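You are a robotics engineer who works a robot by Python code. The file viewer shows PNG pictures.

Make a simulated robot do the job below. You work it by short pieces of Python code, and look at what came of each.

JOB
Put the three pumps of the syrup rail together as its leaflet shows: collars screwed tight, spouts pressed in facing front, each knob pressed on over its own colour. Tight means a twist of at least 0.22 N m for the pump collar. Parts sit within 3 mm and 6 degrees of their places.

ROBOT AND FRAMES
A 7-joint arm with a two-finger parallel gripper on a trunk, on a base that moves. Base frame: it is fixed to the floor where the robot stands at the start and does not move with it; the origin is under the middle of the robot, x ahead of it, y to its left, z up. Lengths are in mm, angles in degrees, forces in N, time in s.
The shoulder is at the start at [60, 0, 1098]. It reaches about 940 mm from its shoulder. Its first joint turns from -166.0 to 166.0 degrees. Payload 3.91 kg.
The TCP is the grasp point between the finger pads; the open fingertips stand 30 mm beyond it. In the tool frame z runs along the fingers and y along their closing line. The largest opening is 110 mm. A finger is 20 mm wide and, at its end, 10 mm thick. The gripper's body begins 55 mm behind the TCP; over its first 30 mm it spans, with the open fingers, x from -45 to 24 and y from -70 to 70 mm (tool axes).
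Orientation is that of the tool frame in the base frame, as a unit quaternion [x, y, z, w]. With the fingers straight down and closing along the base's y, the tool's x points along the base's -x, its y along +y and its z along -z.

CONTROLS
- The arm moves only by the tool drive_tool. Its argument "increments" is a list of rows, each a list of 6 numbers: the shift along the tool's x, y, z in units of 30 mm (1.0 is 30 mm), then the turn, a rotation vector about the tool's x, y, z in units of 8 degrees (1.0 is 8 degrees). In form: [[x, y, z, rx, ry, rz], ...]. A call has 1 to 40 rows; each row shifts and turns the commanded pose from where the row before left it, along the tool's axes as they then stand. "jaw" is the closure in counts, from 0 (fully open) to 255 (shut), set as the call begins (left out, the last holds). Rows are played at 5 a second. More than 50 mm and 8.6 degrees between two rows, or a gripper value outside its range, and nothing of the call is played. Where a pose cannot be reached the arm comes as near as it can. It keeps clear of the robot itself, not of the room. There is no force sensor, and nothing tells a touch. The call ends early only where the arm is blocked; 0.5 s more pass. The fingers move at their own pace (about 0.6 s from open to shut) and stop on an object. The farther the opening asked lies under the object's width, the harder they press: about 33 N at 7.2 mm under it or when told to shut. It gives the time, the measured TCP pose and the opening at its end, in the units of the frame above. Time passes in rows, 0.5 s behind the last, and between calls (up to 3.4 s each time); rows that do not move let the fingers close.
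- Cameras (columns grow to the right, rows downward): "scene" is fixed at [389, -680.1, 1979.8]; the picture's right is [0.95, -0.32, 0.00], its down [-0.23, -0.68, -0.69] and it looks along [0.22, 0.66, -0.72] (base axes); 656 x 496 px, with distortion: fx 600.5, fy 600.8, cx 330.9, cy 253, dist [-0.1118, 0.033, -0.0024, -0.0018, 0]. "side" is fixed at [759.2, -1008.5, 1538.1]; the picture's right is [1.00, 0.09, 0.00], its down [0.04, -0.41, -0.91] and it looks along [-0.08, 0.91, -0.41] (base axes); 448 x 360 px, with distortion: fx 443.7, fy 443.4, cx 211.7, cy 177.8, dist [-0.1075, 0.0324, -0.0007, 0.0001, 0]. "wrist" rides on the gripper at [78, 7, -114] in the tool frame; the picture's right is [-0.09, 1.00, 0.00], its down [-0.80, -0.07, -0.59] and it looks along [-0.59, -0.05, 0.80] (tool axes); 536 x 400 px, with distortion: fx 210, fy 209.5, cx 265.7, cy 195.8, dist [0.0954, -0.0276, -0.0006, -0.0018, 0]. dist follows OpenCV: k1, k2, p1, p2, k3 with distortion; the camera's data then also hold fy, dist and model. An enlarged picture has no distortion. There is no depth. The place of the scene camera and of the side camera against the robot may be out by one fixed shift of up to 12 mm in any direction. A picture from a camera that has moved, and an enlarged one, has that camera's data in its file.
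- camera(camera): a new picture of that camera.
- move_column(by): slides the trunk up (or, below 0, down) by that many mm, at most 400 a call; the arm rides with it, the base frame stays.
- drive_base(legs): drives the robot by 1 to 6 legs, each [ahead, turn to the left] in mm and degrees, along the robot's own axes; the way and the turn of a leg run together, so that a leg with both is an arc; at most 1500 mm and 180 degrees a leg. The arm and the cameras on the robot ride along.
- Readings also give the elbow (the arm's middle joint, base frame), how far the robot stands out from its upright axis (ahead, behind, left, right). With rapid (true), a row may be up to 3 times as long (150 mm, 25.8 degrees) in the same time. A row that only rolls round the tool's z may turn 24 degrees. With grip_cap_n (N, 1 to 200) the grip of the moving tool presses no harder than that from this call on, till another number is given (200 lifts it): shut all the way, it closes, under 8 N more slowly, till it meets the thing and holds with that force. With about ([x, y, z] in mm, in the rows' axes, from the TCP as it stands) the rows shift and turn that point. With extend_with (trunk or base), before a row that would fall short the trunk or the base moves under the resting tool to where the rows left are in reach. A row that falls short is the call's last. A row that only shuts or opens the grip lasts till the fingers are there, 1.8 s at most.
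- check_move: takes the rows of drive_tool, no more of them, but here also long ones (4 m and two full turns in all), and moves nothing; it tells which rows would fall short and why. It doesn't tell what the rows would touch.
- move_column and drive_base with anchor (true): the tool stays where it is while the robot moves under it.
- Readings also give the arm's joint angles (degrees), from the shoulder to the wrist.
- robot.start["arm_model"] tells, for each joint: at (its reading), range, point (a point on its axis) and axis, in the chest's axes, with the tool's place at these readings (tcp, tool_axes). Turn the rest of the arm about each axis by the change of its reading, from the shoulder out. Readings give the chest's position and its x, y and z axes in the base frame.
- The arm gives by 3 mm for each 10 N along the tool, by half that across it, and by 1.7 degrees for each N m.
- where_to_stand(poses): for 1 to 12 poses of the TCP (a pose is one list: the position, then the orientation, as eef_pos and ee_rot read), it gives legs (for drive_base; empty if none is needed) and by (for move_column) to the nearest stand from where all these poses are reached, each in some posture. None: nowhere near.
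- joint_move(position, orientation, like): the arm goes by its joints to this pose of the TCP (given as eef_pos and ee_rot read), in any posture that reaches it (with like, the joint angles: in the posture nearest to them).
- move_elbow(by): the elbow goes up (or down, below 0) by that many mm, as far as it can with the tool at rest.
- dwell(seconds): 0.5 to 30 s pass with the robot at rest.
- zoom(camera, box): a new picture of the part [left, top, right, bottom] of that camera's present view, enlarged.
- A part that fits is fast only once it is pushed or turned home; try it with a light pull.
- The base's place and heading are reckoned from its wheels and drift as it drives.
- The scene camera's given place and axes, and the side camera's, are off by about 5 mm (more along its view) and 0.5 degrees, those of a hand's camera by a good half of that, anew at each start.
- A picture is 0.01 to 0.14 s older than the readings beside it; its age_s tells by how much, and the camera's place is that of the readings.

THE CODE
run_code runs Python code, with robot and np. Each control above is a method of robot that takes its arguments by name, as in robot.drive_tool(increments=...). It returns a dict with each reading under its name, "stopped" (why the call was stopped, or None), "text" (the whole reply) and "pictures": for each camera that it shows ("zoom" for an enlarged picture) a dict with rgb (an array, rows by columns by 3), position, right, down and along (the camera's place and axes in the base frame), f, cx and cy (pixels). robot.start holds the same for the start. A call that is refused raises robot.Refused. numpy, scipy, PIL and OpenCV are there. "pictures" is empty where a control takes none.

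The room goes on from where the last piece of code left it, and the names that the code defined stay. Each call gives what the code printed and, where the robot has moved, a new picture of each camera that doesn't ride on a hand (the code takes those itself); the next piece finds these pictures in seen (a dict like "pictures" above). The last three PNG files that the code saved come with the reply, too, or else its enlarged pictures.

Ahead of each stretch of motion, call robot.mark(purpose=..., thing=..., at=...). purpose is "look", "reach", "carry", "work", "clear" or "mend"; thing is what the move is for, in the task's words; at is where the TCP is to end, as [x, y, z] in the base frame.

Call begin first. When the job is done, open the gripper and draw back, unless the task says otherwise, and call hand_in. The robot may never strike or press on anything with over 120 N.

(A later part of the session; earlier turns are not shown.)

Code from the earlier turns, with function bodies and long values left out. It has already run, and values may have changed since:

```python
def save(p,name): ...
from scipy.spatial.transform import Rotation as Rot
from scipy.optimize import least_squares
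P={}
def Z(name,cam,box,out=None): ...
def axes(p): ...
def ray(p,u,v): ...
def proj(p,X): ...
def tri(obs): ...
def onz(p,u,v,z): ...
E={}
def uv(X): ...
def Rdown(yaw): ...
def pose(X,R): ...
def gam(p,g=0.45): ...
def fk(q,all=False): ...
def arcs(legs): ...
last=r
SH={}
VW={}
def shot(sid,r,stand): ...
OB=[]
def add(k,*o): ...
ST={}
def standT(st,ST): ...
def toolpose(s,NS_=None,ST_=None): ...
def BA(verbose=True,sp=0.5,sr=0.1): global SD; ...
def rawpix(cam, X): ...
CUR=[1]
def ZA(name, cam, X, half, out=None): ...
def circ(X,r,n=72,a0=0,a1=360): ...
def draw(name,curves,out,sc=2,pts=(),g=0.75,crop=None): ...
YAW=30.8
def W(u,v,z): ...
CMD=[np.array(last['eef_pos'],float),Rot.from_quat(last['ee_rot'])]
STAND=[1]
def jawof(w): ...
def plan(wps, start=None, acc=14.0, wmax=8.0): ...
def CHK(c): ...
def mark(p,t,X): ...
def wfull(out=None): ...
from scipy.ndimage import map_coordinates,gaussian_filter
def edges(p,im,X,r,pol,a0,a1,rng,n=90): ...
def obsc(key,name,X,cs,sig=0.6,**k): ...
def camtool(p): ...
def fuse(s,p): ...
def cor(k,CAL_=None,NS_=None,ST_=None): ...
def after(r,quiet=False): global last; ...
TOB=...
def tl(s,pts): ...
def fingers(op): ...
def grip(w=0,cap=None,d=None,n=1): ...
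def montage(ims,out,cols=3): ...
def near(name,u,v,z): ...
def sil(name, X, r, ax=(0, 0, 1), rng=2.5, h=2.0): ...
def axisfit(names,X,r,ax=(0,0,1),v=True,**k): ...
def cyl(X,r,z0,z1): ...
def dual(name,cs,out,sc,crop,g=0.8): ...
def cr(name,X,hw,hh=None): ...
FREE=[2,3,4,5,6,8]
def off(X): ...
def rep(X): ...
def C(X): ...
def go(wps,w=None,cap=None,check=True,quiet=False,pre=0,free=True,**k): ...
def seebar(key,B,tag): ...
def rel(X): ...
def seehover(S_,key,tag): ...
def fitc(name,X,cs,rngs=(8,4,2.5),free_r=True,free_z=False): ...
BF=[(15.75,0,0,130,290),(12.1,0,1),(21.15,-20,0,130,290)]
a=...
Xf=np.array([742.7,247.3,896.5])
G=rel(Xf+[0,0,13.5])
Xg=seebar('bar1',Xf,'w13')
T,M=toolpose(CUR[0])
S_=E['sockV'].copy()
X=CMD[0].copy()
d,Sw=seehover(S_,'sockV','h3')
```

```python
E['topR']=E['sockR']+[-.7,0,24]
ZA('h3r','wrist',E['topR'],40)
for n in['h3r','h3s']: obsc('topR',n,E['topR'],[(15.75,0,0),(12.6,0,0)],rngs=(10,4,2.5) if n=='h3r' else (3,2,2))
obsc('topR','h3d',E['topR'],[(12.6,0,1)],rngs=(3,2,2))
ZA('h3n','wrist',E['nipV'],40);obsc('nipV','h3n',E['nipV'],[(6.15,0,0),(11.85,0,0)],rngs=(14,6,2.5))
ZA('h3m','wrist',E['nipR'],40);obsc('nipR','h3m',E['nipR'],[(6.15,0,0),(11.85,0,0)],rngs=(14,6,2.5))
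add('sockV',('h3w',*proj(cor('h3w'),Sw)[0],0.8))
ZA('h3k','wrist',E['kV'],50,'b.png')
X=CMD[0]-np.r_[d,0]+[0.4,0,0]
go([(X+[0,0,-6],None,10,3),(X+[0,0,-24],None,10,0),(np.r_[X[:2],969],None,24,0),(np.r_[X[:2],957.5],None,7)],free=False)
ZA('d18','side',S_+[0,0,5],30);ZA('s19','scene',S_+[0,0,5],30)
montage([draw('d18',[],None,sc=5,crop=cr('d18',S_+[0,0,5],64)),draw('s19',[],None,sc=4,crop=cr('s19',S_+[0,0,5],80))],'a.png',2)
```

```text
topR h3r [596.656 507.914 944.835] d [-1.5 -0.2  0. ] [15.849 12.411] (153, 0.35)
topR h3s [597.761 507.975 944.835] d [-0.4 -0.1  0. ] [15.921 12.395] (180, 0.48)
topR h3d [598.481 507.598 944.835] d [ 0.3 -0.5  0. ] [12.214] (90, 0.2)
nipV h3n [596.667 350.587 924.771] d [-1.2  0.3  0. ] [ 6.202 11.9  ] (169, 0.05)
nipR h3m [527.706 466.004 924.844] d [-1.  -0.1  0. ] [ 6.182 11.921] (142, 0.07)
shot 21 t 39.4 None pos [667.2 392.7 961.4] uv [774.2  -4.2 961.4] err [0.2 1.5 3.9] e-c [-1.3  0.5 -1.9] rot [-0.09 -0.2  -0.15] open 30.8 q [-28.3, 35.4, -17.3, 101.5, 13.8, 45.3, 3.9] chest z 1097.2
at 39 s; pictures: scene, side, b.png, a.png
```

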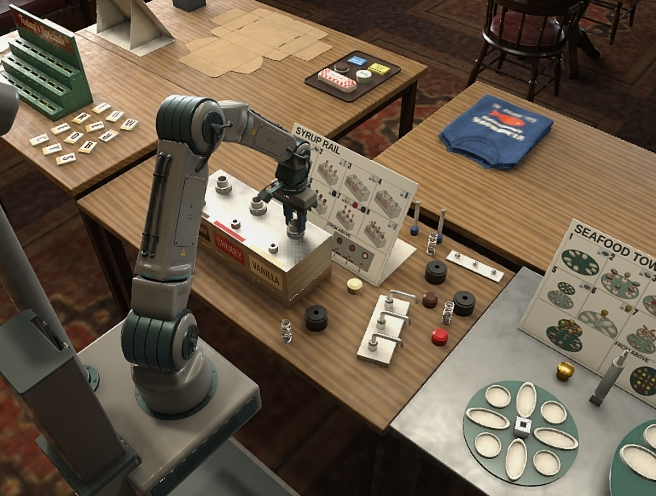

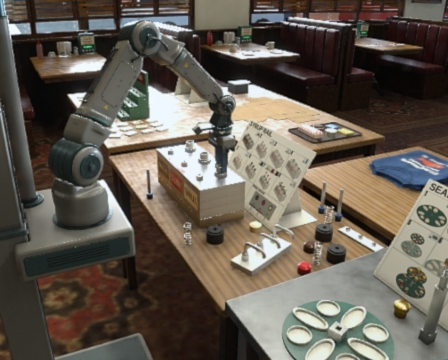

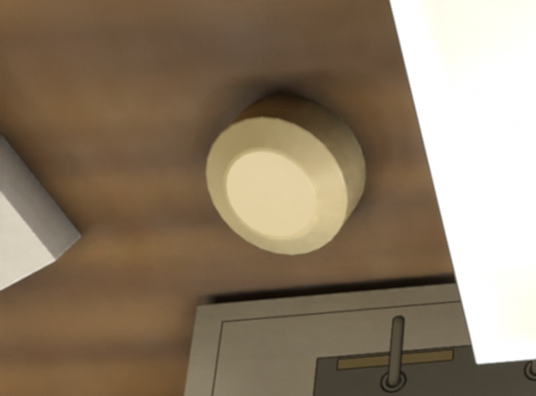

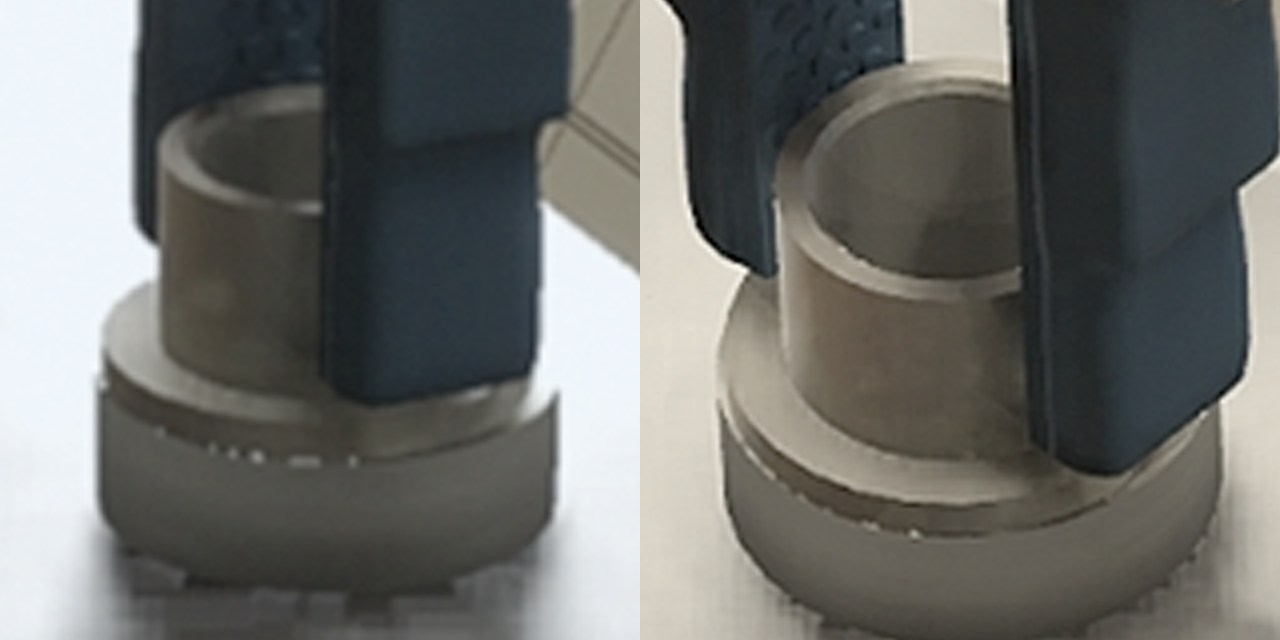

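```python
obsc('kV','h3k',onz(cor('h3k'),270,194,784),[(12.5,0,0)]);add('cBR',('h3k',476,364));add('tray2',('h3k',54,260))
mark('clear','pump barrel',np.r_[S_[:2],1010])
grip(46)
X=CMD[0].copy()
mark('reach','valve ball',W(835,-330,990))
go([(np.r_[X[:2],1015],None,40,30),(C(W(835,-330,990)),None,45)],w=None)
wfull('a.png')
BA(sp=0.7)
for k in E: print(k,E[k],np.round(uv(E[k]),1),SD.get(k))
```

```text
kV h3k [792.919 286.322 784.   ] d [0.1 0.4 0. ] [12.535] (76, 0.09)
shot 22 t 40.0 None pos [668.4 390.9 956.5] uv [774.3  -6.4 956.5] err [ 1.4 -0.3 -1. ] e-c [-1.3 -0.2  0.3] rot [-0.29 -0.14 -0.18] open 45.7 q [-28.3, 35.6, -17.2, 102.0, 13.8, 44.6, 3.8] chest z 1097.5
shot 23 t 42.6 None pos [884.7 145.2 986.4] uv [ 834.3 -328.2  986.4] err [-1.   1.1 -3.9] e-c [-1.   0.2  1. ] rot [-0.18 -0.04 -0.06] open 45.7 q [6.3, 42.8, -18.8, 82.9, 14.9, 56.8, -29.1] chest z 1097.4
rms 0.5399101957607905 []
{'scene': array([-1.222,  3.205,  1.556,  0.243,  0.43 , -0.072]), 'side': array([-0.447, -0.325, -9.844, -0.25 ,  0.028, -0.076]), 'wrist': array([ 0.379, -3.716,  4.221, -0.026, -0.116, -0.04 ])} [0.35  0.457 0.672 0.154 0.106 0.079] {}
sockC [529.461 624.72  919.758] [774.7 265.6 919.8] [0.712 0.665 1.064]
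sockR [598.732 508.402 920.385] [774.6 130.2 920.4] [0.615 0.546 0.818]
sockV [667.871 392.723 920.454] [774.8  -4.6 920.5] [0.555 0.525 0.784]
nipC [459.203 582.123 923.984] [692.5 264.9 924. ] [0.659 0.626 1.031]
nipR [528.504 466.393 924.384] [692.8 130.  924.4] [0.563 0.534 0.821]
nipV [597.761 350.616 924.286] [693.   -4.9 924.3] [0.508 0.511 0.783]
cFL [393.389 626.888 906.949] [658.9 337.1 906.9] [0.847 2.688 2.253]
cBL [538.675 717.405 904.742] [830.  340.4 904.7] [0.923 1.546 1.673]
cFR [608.079 268.825 906.658] [660.  -80.4 906.7] [0.642 1.633 1.724]
cBR [753.93  356.773 905.615] [830.3 -79.5 905.6] [0.679 0.608 0.962]
bar1 [742.171 247.227 895.101] [ 764.1 -167.6  895.1] [0.66  0.628 1.023]
bar2 [647.063 100.61  896.459] [ 607.3 -244.9  896.5] [0.514 0.495 0.926]
bar3 [696.361  -0.482 896.259] [ 597.9 -357.   896.3] [0.59  0.516 0.917]
col1 [663.25  212.227 798.306] [ 678.4 -157.3  798.3] [0.722 0.597 1.115]
col2 [1019.341  255.308  798.138] [1006.3 -302.6  798.1] [1.596 2.038 2.412]
col3 [1040.794  134.697  796.506] [ 963.  -417.2  796.5] [1.62  1.814 2.353]
kV [795.056 286.099 782.803] [ 829.4 -161.3  782.8] [0.929 0.802 1.242]
kC [964.578 178.69  783.848] [ 920.1 -340.4  783.8] [1.268 0.759 1.412]
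kR [936.164  61.322 783.708] [ 835.6 -426.6  783.7] [1.119 0.729 1.277]
spr1 [577.675 182.982 828.348] [ 589.9 -138.6  828.3] [0.764 1.546 1.889]
spr2 [1048.836  346.133  822.815] [1078.2 -239.7  822.8] [1.712 2.327 2.54 ]
spr3 [977.715 106.706 825.298] [ 894.5 -408.9  825.3] [1.403 1.638 2.126]
pl2 [1036.693  434.177  876.912] [1112.8 -157.8  876.9] [1.665 2.512 2.484]
pl3 [1088.639  381.909  877.291] [1130.7 -229.3  877.3] [1.781 2.411 2.506]
b1 [1107.369  296.45   769.508] [1103.  -312.3  769.5] [1.912 2.315 2.725]
b2 [1141.688  254.128  768.005] [1110.8 -366.2  768. ] [2.012 2.27  2.775]
b3 [1175.375  210.388  767.236] [1117.4 -421.1  767.2] [2.098 2.202 2.801]
pl1 [388.373 482.841 882.084] [580.8 215.9 882.1] [0.766 2.251 2.121]
trayc [782.945  26.653 776.328] [ 686.2 -378.   776.3] [0.9   0.598 1.162]
trayb [777.253  26.555 762.317] [ 681.3 -375.1  762.3] None
vFR [601.265 287.155 907.208] [663.5 -61.2 907.2] [ 2.843 14.061 15.079]
vBR [607.503 281.295 920.563] [665.9 -69.4 920.6] [ 2.925 13.354 14.141]
vFL [544.543 382.374 905.647] [663.5  49.7 905.6] [0.6   0.661 0.9  ]
vBL [553.511 388.943 907.459] [674.6  50.7 907.5] [0.651 0.696 0.94 ]
rFR [531.41  404.112 906.187] [663.4  75.1 906.2] [0.588 0.667 0.899]
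rBR [540.916 409.927 906.621] [674.5  75.2 906.6] [0.596 0.666 0.899]
tray2 [845.85  231.287 776.529] [ 845.  -234.4  776.5] [0.974 0.817 1.297]
tray3 [910.337 184.459 771.996] [ 876.4 -307.6  772. ] [1.577 1.403 2.352]
bar3b [662.226  40.129 896.626] [ 589.4 -304.6  896.6] [0.56  0.573 1.063]
trayd [720.961  75.864 774.316] [ 658.1 -304.   774.3] [0.826 0.636 1.181]
rFL [474.849 498.826 906.048] [663.3 185.4 906. ] [0.696 0.74  1.092]
rBL [485.313 503.874 906.375] [674.9 184.3 906.4] [0.703 0.751 1.099]
topC [528.902 624.465 943.575] [774.1 265.6 943.6] [0.673 0.917 1.196]
topR [597.703 508.849 943.934] [774.  131.1 943.9] [0.578 0.679 0.972]
at 43 s; pictures: scene, side, a.png
```

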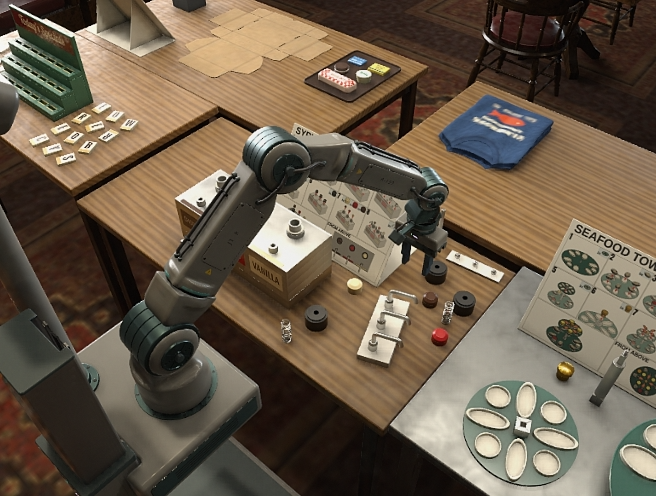

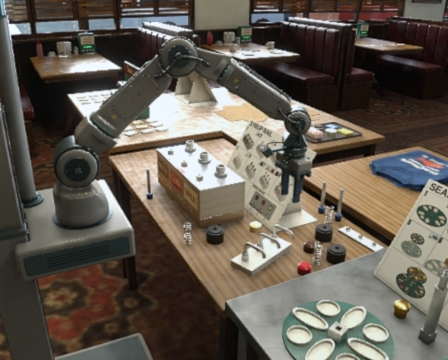

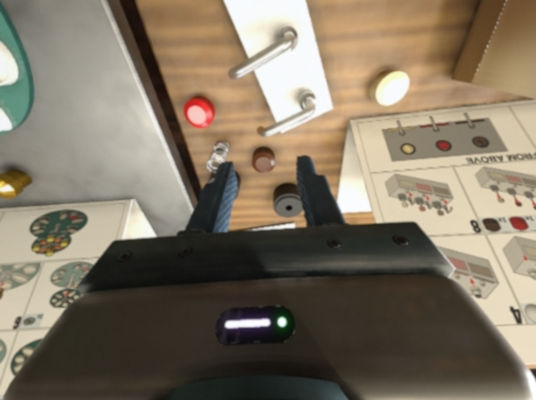

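```python
for k,c in[('kV',[(12.6,0,0)]),('kR',[(12.6,0,0)]),('kC',[(12.6,0,0)]),('col2',[(6.5,0,1)])]:
    ZA('w14'+k,'wrist',E[k],45)
montage([draw('w14'+k,[circ(E[k],12.6 if k[0]=='k' else 6.5,24)],None,sc=1) for k in['kV','kR','kC','col2']],'a.png',2)
Z('w14s','wrist',[210,0,380,150],'b.png');VW['w14s']=('wrist',CUR[0])
ZA('s20','scene',E['b2'],90);ZA('d20','side',E['b2'],90)
montage([draw('s20',[],None,sc=1.4,pts=[E['b1'],E['b2'],E['b3']]),draw('d20',[],None,sc=2,pts=[E['b1'],E['b2'],E['b3']])],'c.png',2)
```

```text
at 43 s; pictures: a.png, b.png, c.png
```

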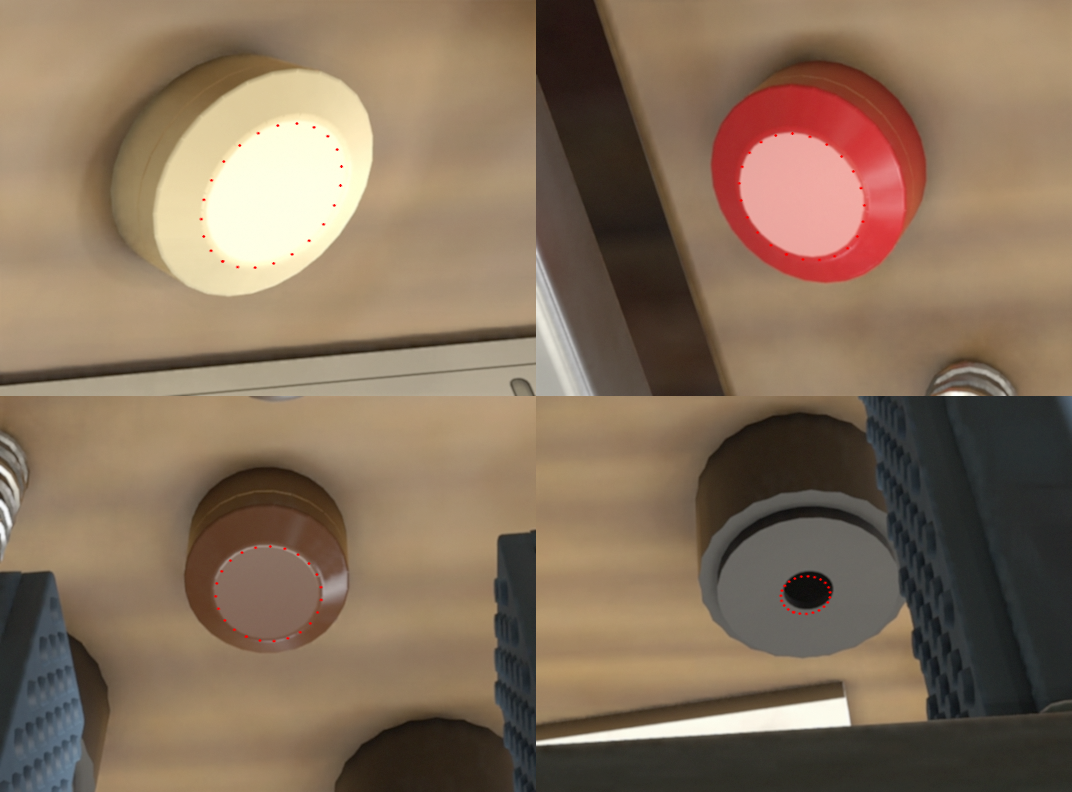

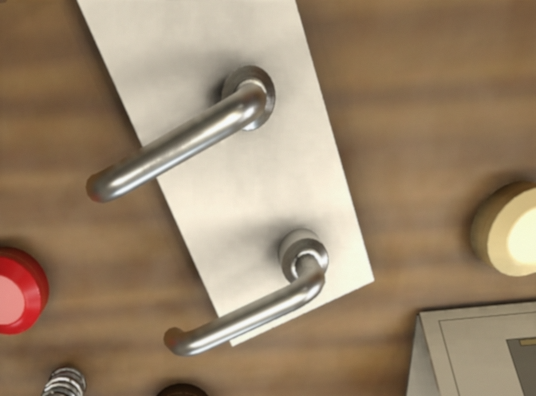

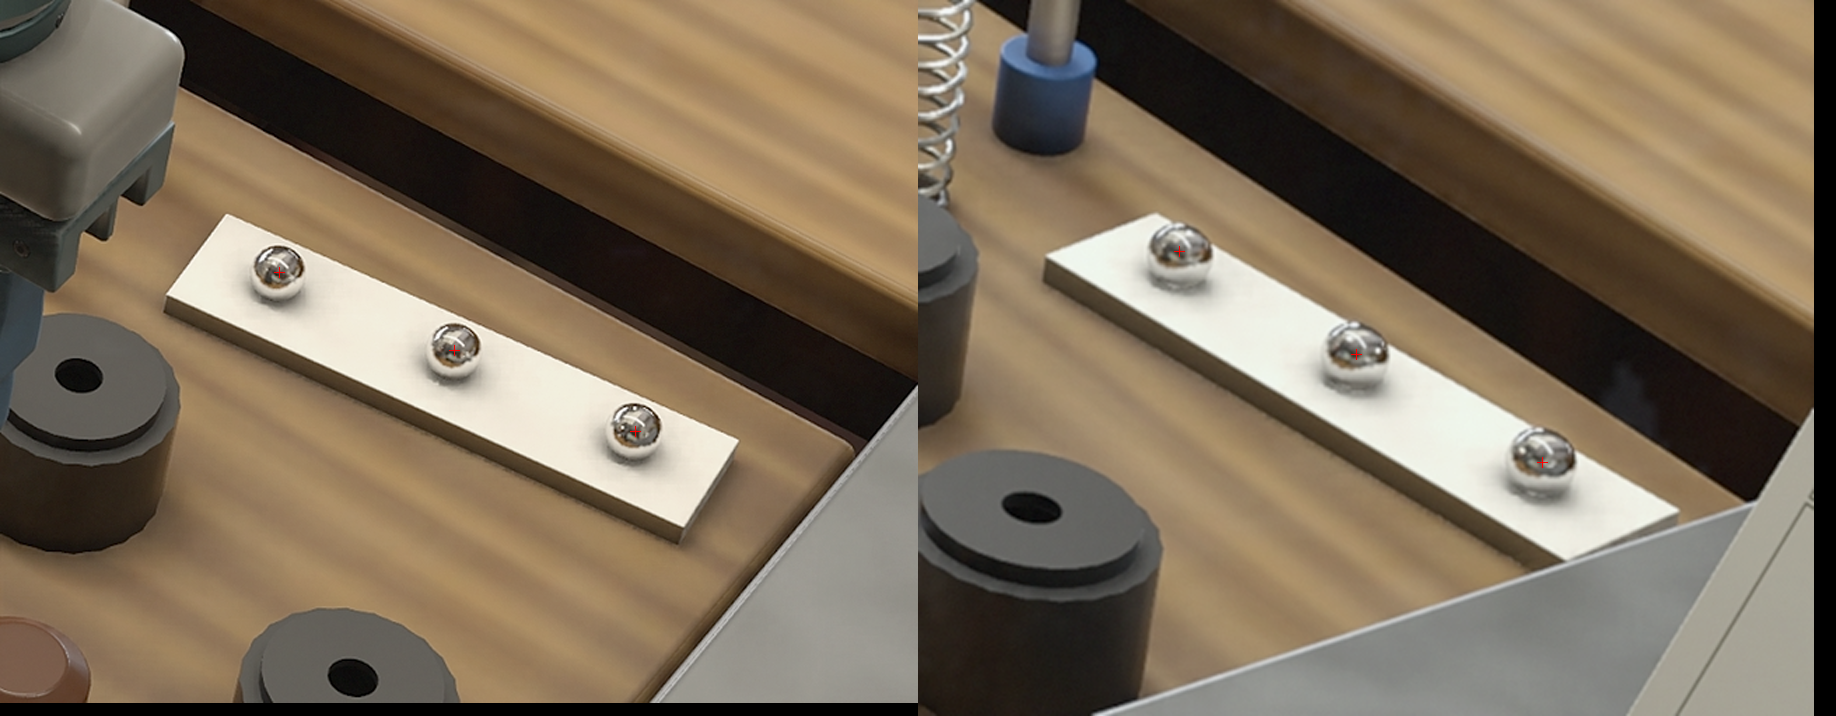

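```python
for k in['kV','kR','kC']: obsc(k,'w14'+k,E[k],[(12.3,0,-1)],rngs=(10,4,2.5))
obsc('col2','w14col2',E['col2'],[(6.5,0,1),(23.7,0,0,100,330)],rngs=(10,4,2.5))
add('tray2',('w14s',374,280));add('tray3',('w14s',232,346))
add('btFL',('s20',166/1.4,296/1.4),('d20',128/2,130),('w14col2',307,302,1.5));add('btBL',('s20',226/1.4,215/1.4),('d20',119,106.5));add('btBR',('s20',738/1.4,441/1.4),('d20',380,255.5));add('btFR',('s20',684/1.4,529/1.4),('d20',324,279))
Z('c1','scene',[130,330,280,470]);VW['c1']=('scene',CUR[0]);Z('c2','side',[10,170,150,290]);VW['c2']=('side',CUR[0])
ch=np.array(last['chest position']);CA=np.array(last['chest axes'])
def box(x0,x1,y,z0,z1):
    pts=[]
    for z in(z0,z1):
        pts+=[[x1,t,z] for t in np.linspace(-y,y,30)]+[[t,s*y,z] for s in(1,-1) for t in np.linspace(x0,x1,20)]
    return ch+np.array(pts)@CA
b=box(-60,170,160,-240,-160)
draw('c1',[b],'a.png',sc=1.5,g=.6);draw('c2',[b],'b.png',sc=2,g=.6)
```

```text
kV w14kV [794.35  286.697 782.803] d [-0.7  0.6  0. ] [12.722] (69, 0.2)
kR w14kR [935.747  61.149 783.708] d [-0.4 -0.2  0. ] [12.368] (90, 0.02)
kC w14kC [964.235 177.939 783.848] d [-0.3 -0.8  0. ] [12.527] (90, 0.11)
col2 w14col2 [1017.574  255.139  798.138] d [-1.8 -0.2  0. ] [ 6.473 23.931] (175, 0.04)
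at 43 s; pictures: a.png, b.png
```

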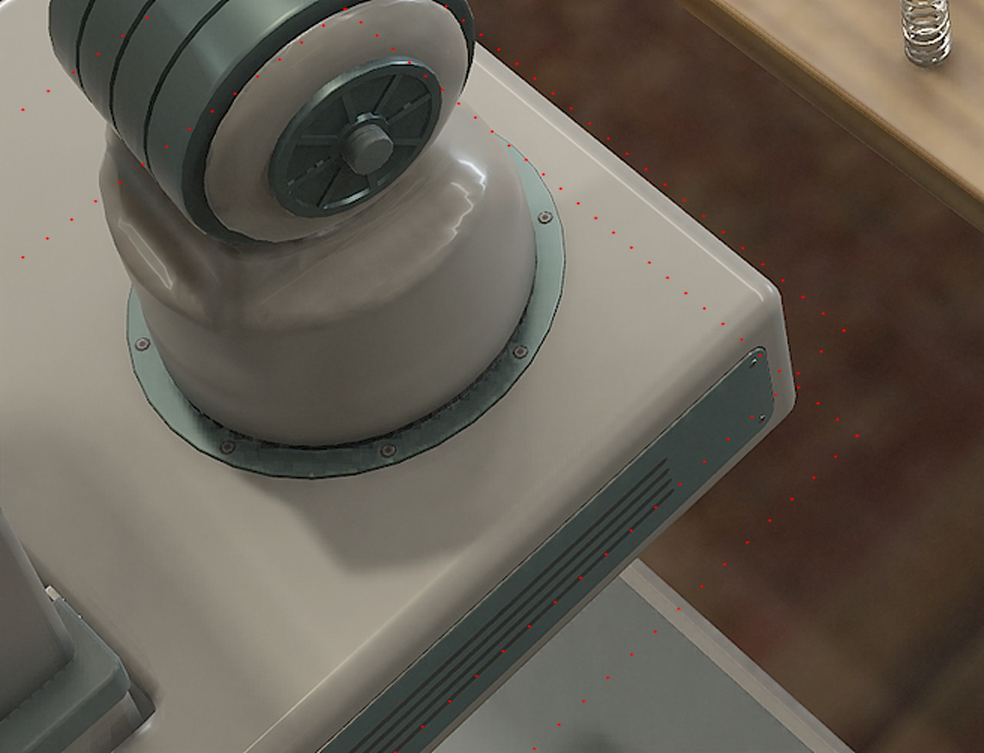

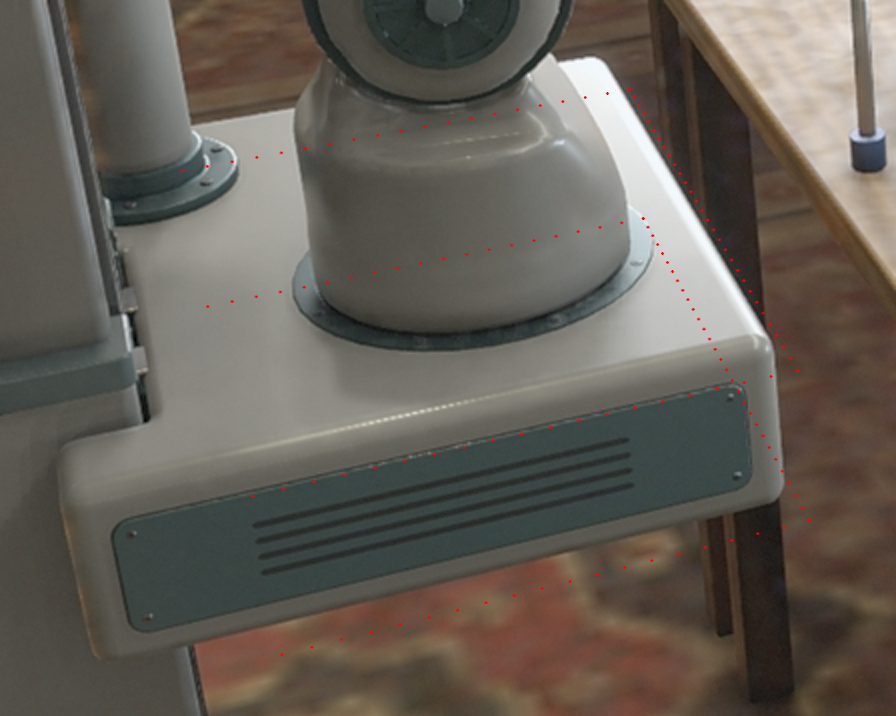

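```python
BA(sp=0.7)
for k in['b1','b2','b3','btFL','btBL','btBR','btFR','col2','tray2','tray3']: print(k,E[k],np.round(uv(E[k]),1),SD.get(k))
Z('n1','scene',[480,190,640,345],'a.png');VW['n1']=('scene',CUR[0]);Z('n2','side',[350,160,447,300],'b.png');VW['n2']=('side',CUR[0])
for n,o in dict(TL=[('s8',185,23),('d5',167,28)],TR=[('s8',538,198),('d5',356,124)],foot=[('s8',532,384),('d5',360,316)]).items():
    X,e=tri([(cor(a),b,c) for a,b,c in o]);print(n,X,uv(X),e)
X,e=tri([(cor('s9'),373,222),(cor('d6'),241,166)]);print('steel corner',uv(X),e)
```

```text
rms 0.5584109227492486 []
{'scene': array([-0.372,  3.235,  1.838,  0.244,  0.392, -0.039]), 'side': array([-0.179,  0.599, -8.391, -0.21 ,  0.013, -0.052]), 'wrist': array([ 0.333, -3.687,  4.134, -0.02 , -0.1  , -0.031])} [0.328 0.429 0.671 0.143 0.096 0.076] {}
b1 [1106.577  295.904  770.007] [1102.1 -312.4  770. ] [1.73  2.173 2.523]
b2 [1140.832  253.579  768.514] [1109.8 -366.3  768.5] [1.81  2.112 2.547]
b3 [1174.449  209.838  767.756] [1116.3 -421.1  767.8] [1.881 2.036 2.557]
btFL [1076.967  305.498  760.336] [1081.5 -289.   760.3] [1.381 1.302 1.801]
btBL [1108.161  329.189  761.079] [1120.5 -284.6  761.1] [1.5   1.765 2.079]
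btBR [1204.747  201.927  760.925] [1138.3 -443.4  760.9] [1.73  1.684 2.205]
btFR [1172.278  176.374  762.822] [1097.3 -448.7  762.8] [1.638 1.609 2.125]
col2 [1018.889  256.292  796.705] [1006.4 -301.5  796.7] [1.297 1.027 1.729]
tray2 [845.55  231.418 776.485] [ 844.8 -234.1  776.5] [0.828 0.716 1.181]
tray3 [908.469 182.654 774.458] [ 873.9 -308.2  774.5] [1.102 0.92  1.747]
TL [ 765.28   711.859 1016.867] [1021.848  219.664 1016.867] [1.221 1.221]
TR [ 982.923  353.294 1017.365] [1025.217 -199.777 1017.365] [0.103 0.103]
foot [1015.385  369.552  757.358] [1061.427 -202.432  757.358] [0.211 0.211]
steel corner [ 548.01  -481.685  794.441] [0.394 0.394]
at 43 s; pictures: a.png, b.png
```

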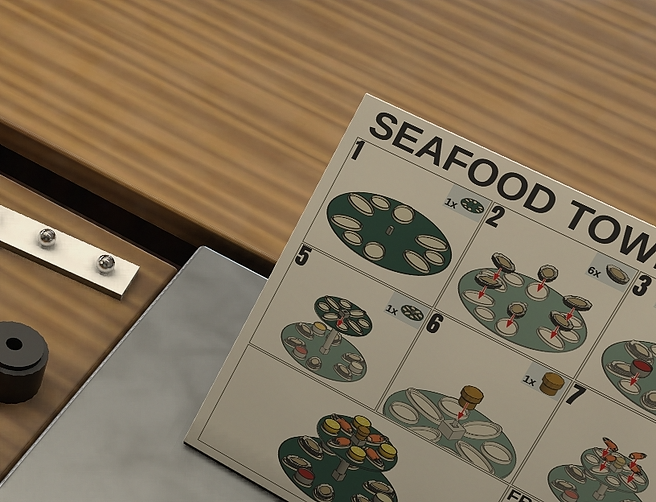

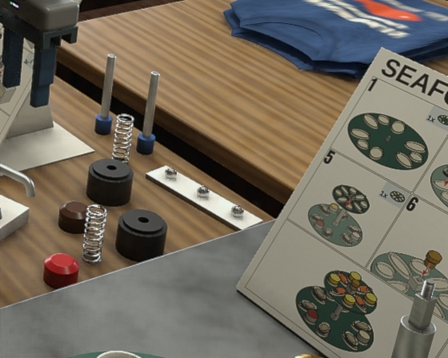

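```python
for o in[[('n1',366,93),('n2',382,47)],[('n1',184,442),('n2',237,289)]]:
    X,e=tri([(cor(a),b,c) for a,b,c in o]);print(uv(X),e);assert uv(X)[1]<-560
def drive(d,anchor=False):
    s0=CUR[0];c0=np.array(last['chest position']);A0=np.array(last['chest axes'])
    r=robot.drive_base(legs=[[float(d),0.]],**({'anchor':True} if anchor else {}));print(r['text'])
    old=STAND[0];STAND[0]=max(d_['stand'] for d_ in SH.values())+1;ST[STAND[0]]=ST.get(old,np.zeros(3)).copy()
    if not anchor:
        A1=np.array(r['chest axes']);dR=Rot.from_matrix(A1.T@A0);CMD[1]=dR*CMD[1]
    CMD[0]=np.array(r['eef_pos'],float)
    after(r);CMD[0]=SH[CUR[0]]['X'].copy();SH[CUR[0]]['cmd']=(CMD[0].copy(),CMD[1]);FREE.append(CUR[0])
mark('reach','valve ball',W(1018,-330,986))
drive(184)
wfull('a.png')
for k in['b1','b2','b3']: ZA('w15'+k,'wrist',E[k],40)
ZA('w15c','wrist',E['col2'],45);ZA('w15d','wrist',E['col3'],45);ZA('w15k','wrist',E['kC'],45)
montage([draw('w15'+k,[],None,sc=1,pts=[E[k]]) for k in['b1','b2','b3']]+[draw(n,[],None,sc=1,pts=[E[k]]) for n,k in[('w15c','col2'),('w15d','col3'),('w15k','kC')]],'b.png')
```

```text
[1112.623 -569.033 1060.458] [0.708 0.708]
[ 961.864 -570.624  798.458] [0.664 0.664]
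time: 44.4
eef_pos: [1039.2, 236.0, 986.7]
ee_rot: [-0.265, 0.964, -0.002, 0.0]
opening: 45.7
joint angles: [6.2, 42.7, -18.8, 83.0, 14.9, 56.7, -29.0]
elbow: [727.2, 220.9, 1354.3]
trunk travel left (down, up): [-543.0, 67.0]
robot x, y, heading: [408.2, 83.5, 30.5]
stands out: [677.0, 256.0, 258.0, 258.0]
chest position: [410.5, 84.6, 1097.8]
chest axes: [[0.8639, 0.5037, -0.0005], [-0.5037, 0.8639, 0.0], [0.0004, 0.0002, 1.0]]
shot 24 t 44.4 None pos [1040.4  236.3  986.2] uv [1014.7 -329.7  986.2] err [ 1.2  0.3 -0.5] e-c [-2.4 -0.5  1. ] rot [-0.2  -0.13 -0.17] open 45.7 q [6.2, 42.7, -18.8, 83.0, 14.9, 56.7, -29.0] chest z 1097.8
at 44 s; pictures: scene, side, a.png, b.png
```

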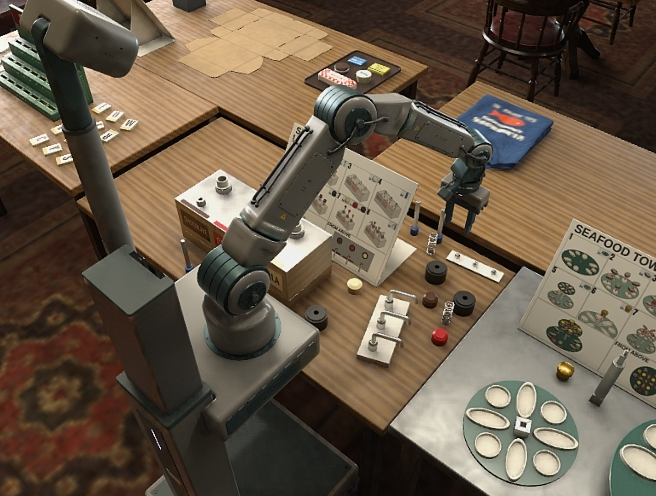

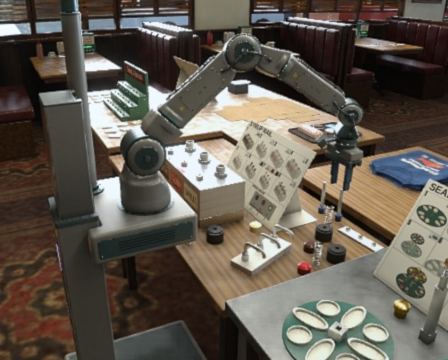

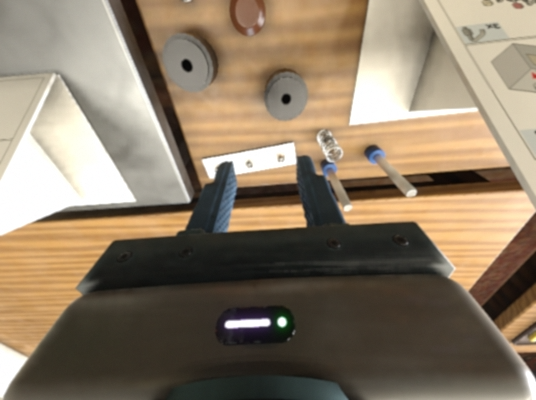

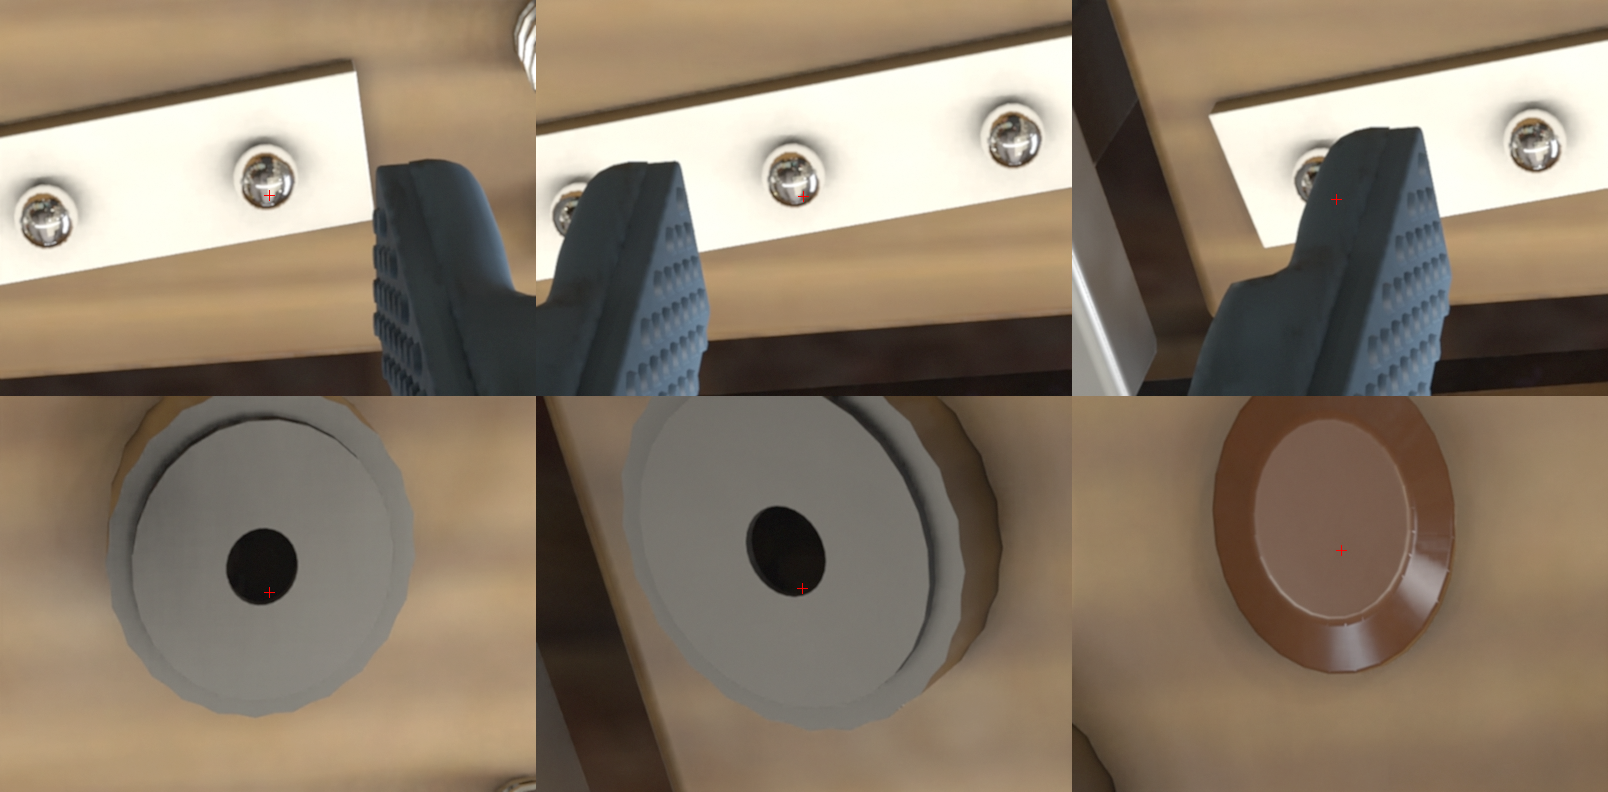

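```python
add('b1',('w15b1',266,176,1.5));add('b2',('w15b2',258.5,175.5,1.5));add('btFL',('w15b1',356,71));add('btFR',('w15b3',137,115));add('btBR',('w15b3',192.5,248))
obsc('col2','w15c',onz(cor('w15c'),262,170,796.7),[(6.5,0,1),(23.8,0,0,130,290)])
obsc('col3','w15d',onz(cor('w15d'),250,155,796.7),[(6.5,0,1)])
obsc('kC','w15k',onz(cor('w15k'),261,122,783.5),[(12.4,0,0)])
Z('w15p','wrist',[305,115,425,215],'a.png');VW['w15p']=('wrist',CUR[0])
Z('w15l','wrist',[330,0,535,200],'b.png');VW['w15l']=('wrist',CUR[0])
ZA('g6','side',SH[CUR[0]]['X']+[0,0,10],70);ZA('g7','scene',SH[CUR[0]]['X']+[0,0,10],70)
montage([draw(n,[tl(CUR[0],fingers(45.7))],None,sc=s) for n,s in[('g6',2),('g7',1.5)]],'c.png',2)
```

```text
col2 w15c [1015.614  252.823  796.7  ] d [ 0.1 -0.   0. ] [ 6.601 23.999] (168, 0.02)
col3 w15d [1036.01   130.392  796.7  ] d [ 0.1 -0.1  0. ] [6.61] (90, 0.01)
kC w15k [961.918 175.591 783.5  ] d [ 0.6 -0.   0. ] [12.5] (90, 0.25)
at 44 s; pictures: a.png, b.png, c.png
```

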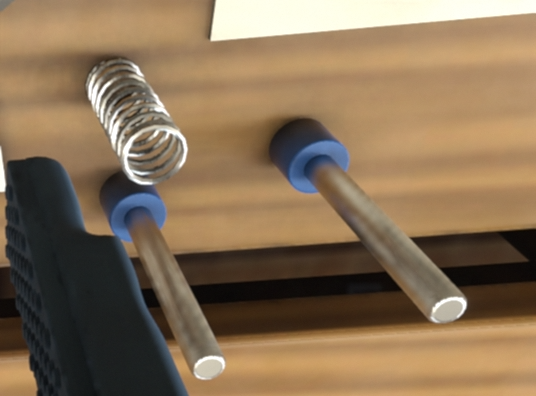

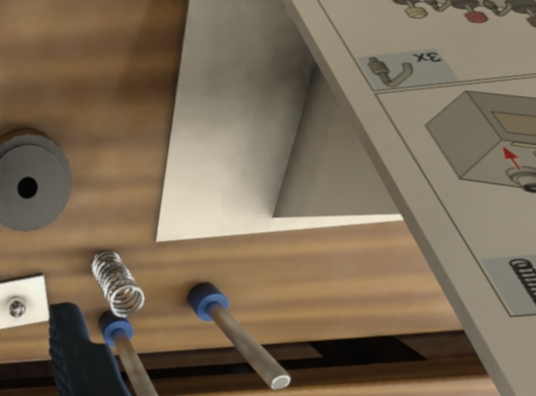

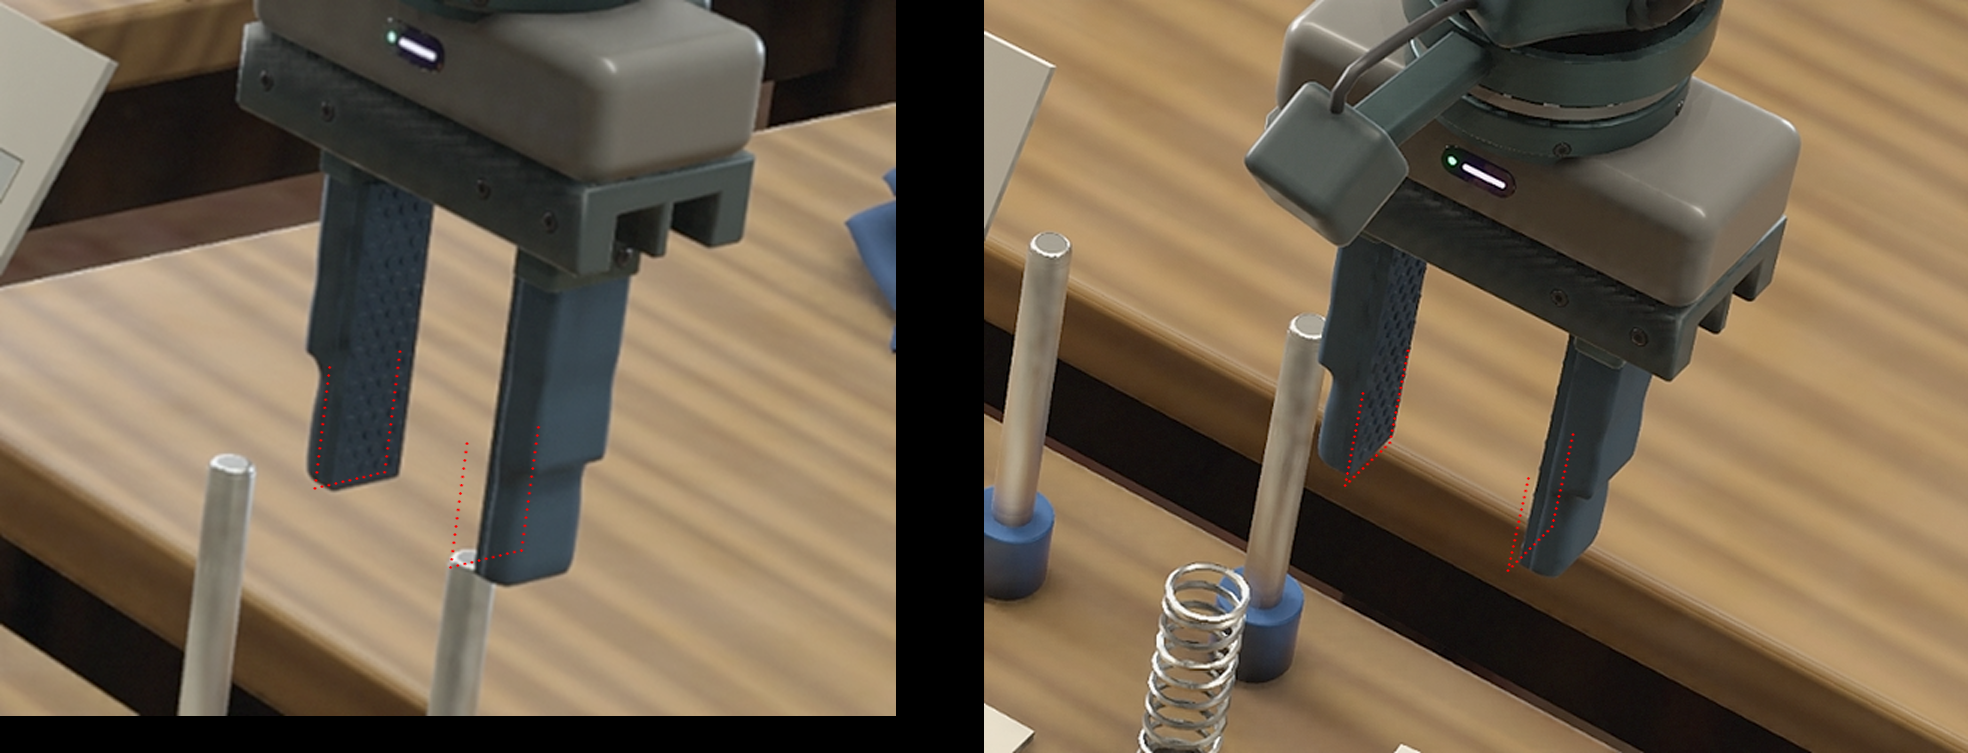

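```python
TOB+=[((10,23.2,30),'g6',165.3,245,1.5),((-10,23.2,30),'g6',199,238,1.5),((10,-23.2,30),'g6',237,287,1.5),((10,23.2,30),'g7',368/1.5,478/1.5,2),((-10,23.2,30),'g7',409/1.5,437/1.5,2),((10,-23.2,30),'g7',538/1.5,563/1.5,2)]
add('spr2',('w15p',154,155,1.5),('g7',(1206-984)/1.5,593/1.5,1.5));add('pl2',('w15p',449,310),('g6',116,231.5),('g7',(1050-984)/1.5,243/1.5));add('pl3',('w15p',209.5,368.5),('g7',(1307-984)/1.5,325/1.5))
add('foot',('w15p',211,41),('s8',532,384),('d5',360,316))
BA(sp=0.7)
for k in['b1','b2','b3','btFL','btBL','btBR','btFR','col2','col3','pl2','pl3','spr2','foot','kC']: print(k,E[k],np.round(uv(E[k]),1),SD.get(k))
print(uv(onz(cor('w15l'),273,217,757)),uv(onz(cor('w15l'),157,241,757)))
Xs,rs,q=fitc('w15p',E['pl2']-[0,0,98],[(11,0,0,-60,120)],rngs=(6,3,2));print(Xs,rs,q)
p=E['pl2'];s_=E['spr2']
cs=[circ(p,4.3,24),circ(p-[0,0,2],5.5,24),circ(p-[0,0,97],11.3,36),circ(np.r_[p[:2],756],11.3,36),circ(s_,10.8,36),circ(np.r_[s_[:2],756],10.8,36)]
ZA('s21','scene',p-[-10,40,60],100);ZA('d21','side',p-[-10,40,60],100)
montage([draw('w15p',cs,None,sc=1.8),draw('s21',cs,None,sc=2,crop=(180,50,480,450)),draw('d21',cs,None,sc=2.4,crop=(100,20,360,340))],'a.png',3)
```

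```text
rms 0.6274297545637673 [(('kC', 'd3'), array([ 2.9, -0.2])), (((10, 23.1, 30), 'w4a'), array([-3.1, -0.3]))]
{'scene': array([ 0.919,  4.137,  2.516,  0.306,  0.314, -0.013]), 'side': array([-1.189,  2.545, -4.218, -0.085,  0.02 , -0.122]), 'wrist': array([ 0.468, -3.441,  2.431, -0.033, -0.104, -0.011])} [0.336 0.381 0.544 0.117 0.091 0.074] {2: array([2.172, 1.851, 0.106])}
b1 [1103.729  294.965  772.917] [1099.1 -311.7  772.9] [1.16  0.97  1.383]
b2 [1137.33   251.802  772.203] [1105.9 -366.   772.2] [1.201 0.915 1.294]
b3 [1171.304  208.407  771.373] [1112.9 -420.7  771.4] [1.602 1.816 2.017]
btFL [1073.968  303.776  764.087] [1078.1 -288.9  764.1] [1.042 0.853 1.118]
btBL [1105.393  327.603  764.635] [1117.3 -284.6  764.6] [1.23  1.5   1.481]
btBR [1201.335  200.154  765.009] [1134.4 -443.2  765. ] [1.22  0.895 1.119]
btFR [1169.609  176.163  765.261] [1094.9 -447.5  765.3] [1.162 0.849 1.088]
col2 [1016.98   255.026  799.834] [1004.2 -301.6  799.8] [0.9  0.68 0.91]
col3 [1037.426  133.321  800.008] [ 959.4 -416.6  800. ] [0.937 0.683 0.947]
pl2 [1033.87   432.092  880.525] [1109.3 -158.2  880.5] [0.965 1.266 1.209]
pl3 [1085.501  379.618  880.731] [1126.8 -229.7  880.7] [1.278 1.637 1.749]
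spr2 [1045.831  344.256  826.226] [1074.6 -239.7  826.2] [1.085 1.233 1.488]
foot [1013.942  368.955  759.922] [1059.9 -202.2  759.9] [1.055 1.28  1.878]
kC [963.663 178.013 785.276] [ 918.9 -340.5  785.3] [0.874 0.618 0.854]
[1050.238 -117.492  757.   ] [1060.763 -200.803  757.   ]
[1033.25   430.381  782.525] [11.916] (63, 0.07)
at 44 s; pictures: none, as the robot has not moved
```

```python
import os
print('s21' in P,'d21' in P,os.listdir('.')[-5:])
montage([draw('w15p',cs,None,sc=1.5),draw('s21',cs,None,sc=1.6,crop=(180,50,480,450)),draw('d21',cs,None,sc=2,crop=(100,20,360,340))],'b.png',2)
```

```text
True True ['c.png', '.shown', 'printed.txt', 'pics', 'b.png']
at 44 s; pictures: b.png
```

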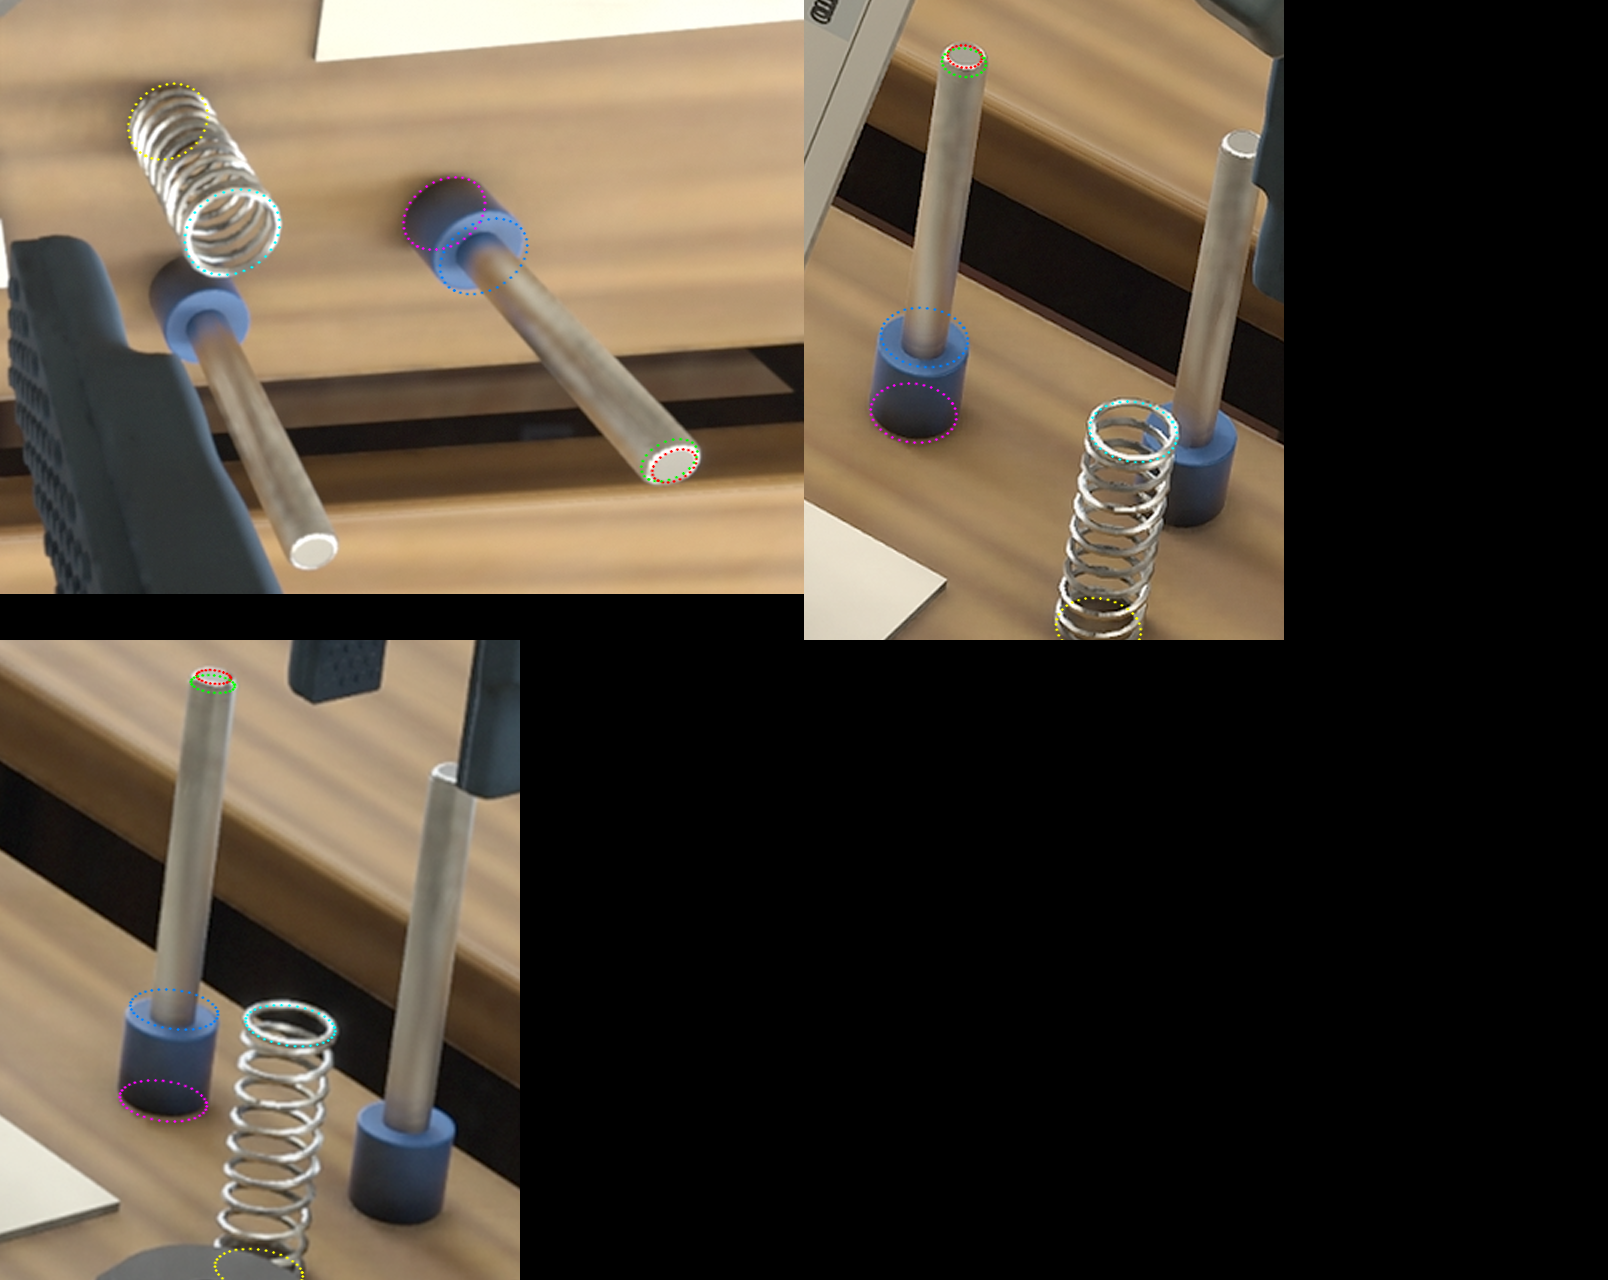

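```python
def body():
    o=[]
    for z in(-55,-95):
        o+=[[x,s*57,z] for s in(1,-1) for x in np.linspace(-24,24,12)]+[[s*24,y,z] for s in(1,-1) for y in np.linspace(-57,57,24)]
    return np.array(o)
ZA('g8','side',SH[CUR[0]]['X']+[0,0,70],130);ZA('g9','scene',SH[CUR[0]]['X']+[0,0,70],130)
montage([draw(n,[tl(CUR[0],body())],None,sc=s) for n,s in[('g8',2),('g9',1.4)]],'c.png',2)
rows,_=plan([(C(E['b3']+[0,0,100]),Rdown(YAW)),(C(E['b3']+[0,0,24]),None)]);print(robot.check_move(increments=rows)['text'])
```

```text
every row is in reach
at 44 s; pictures: scene, side, c.png
```

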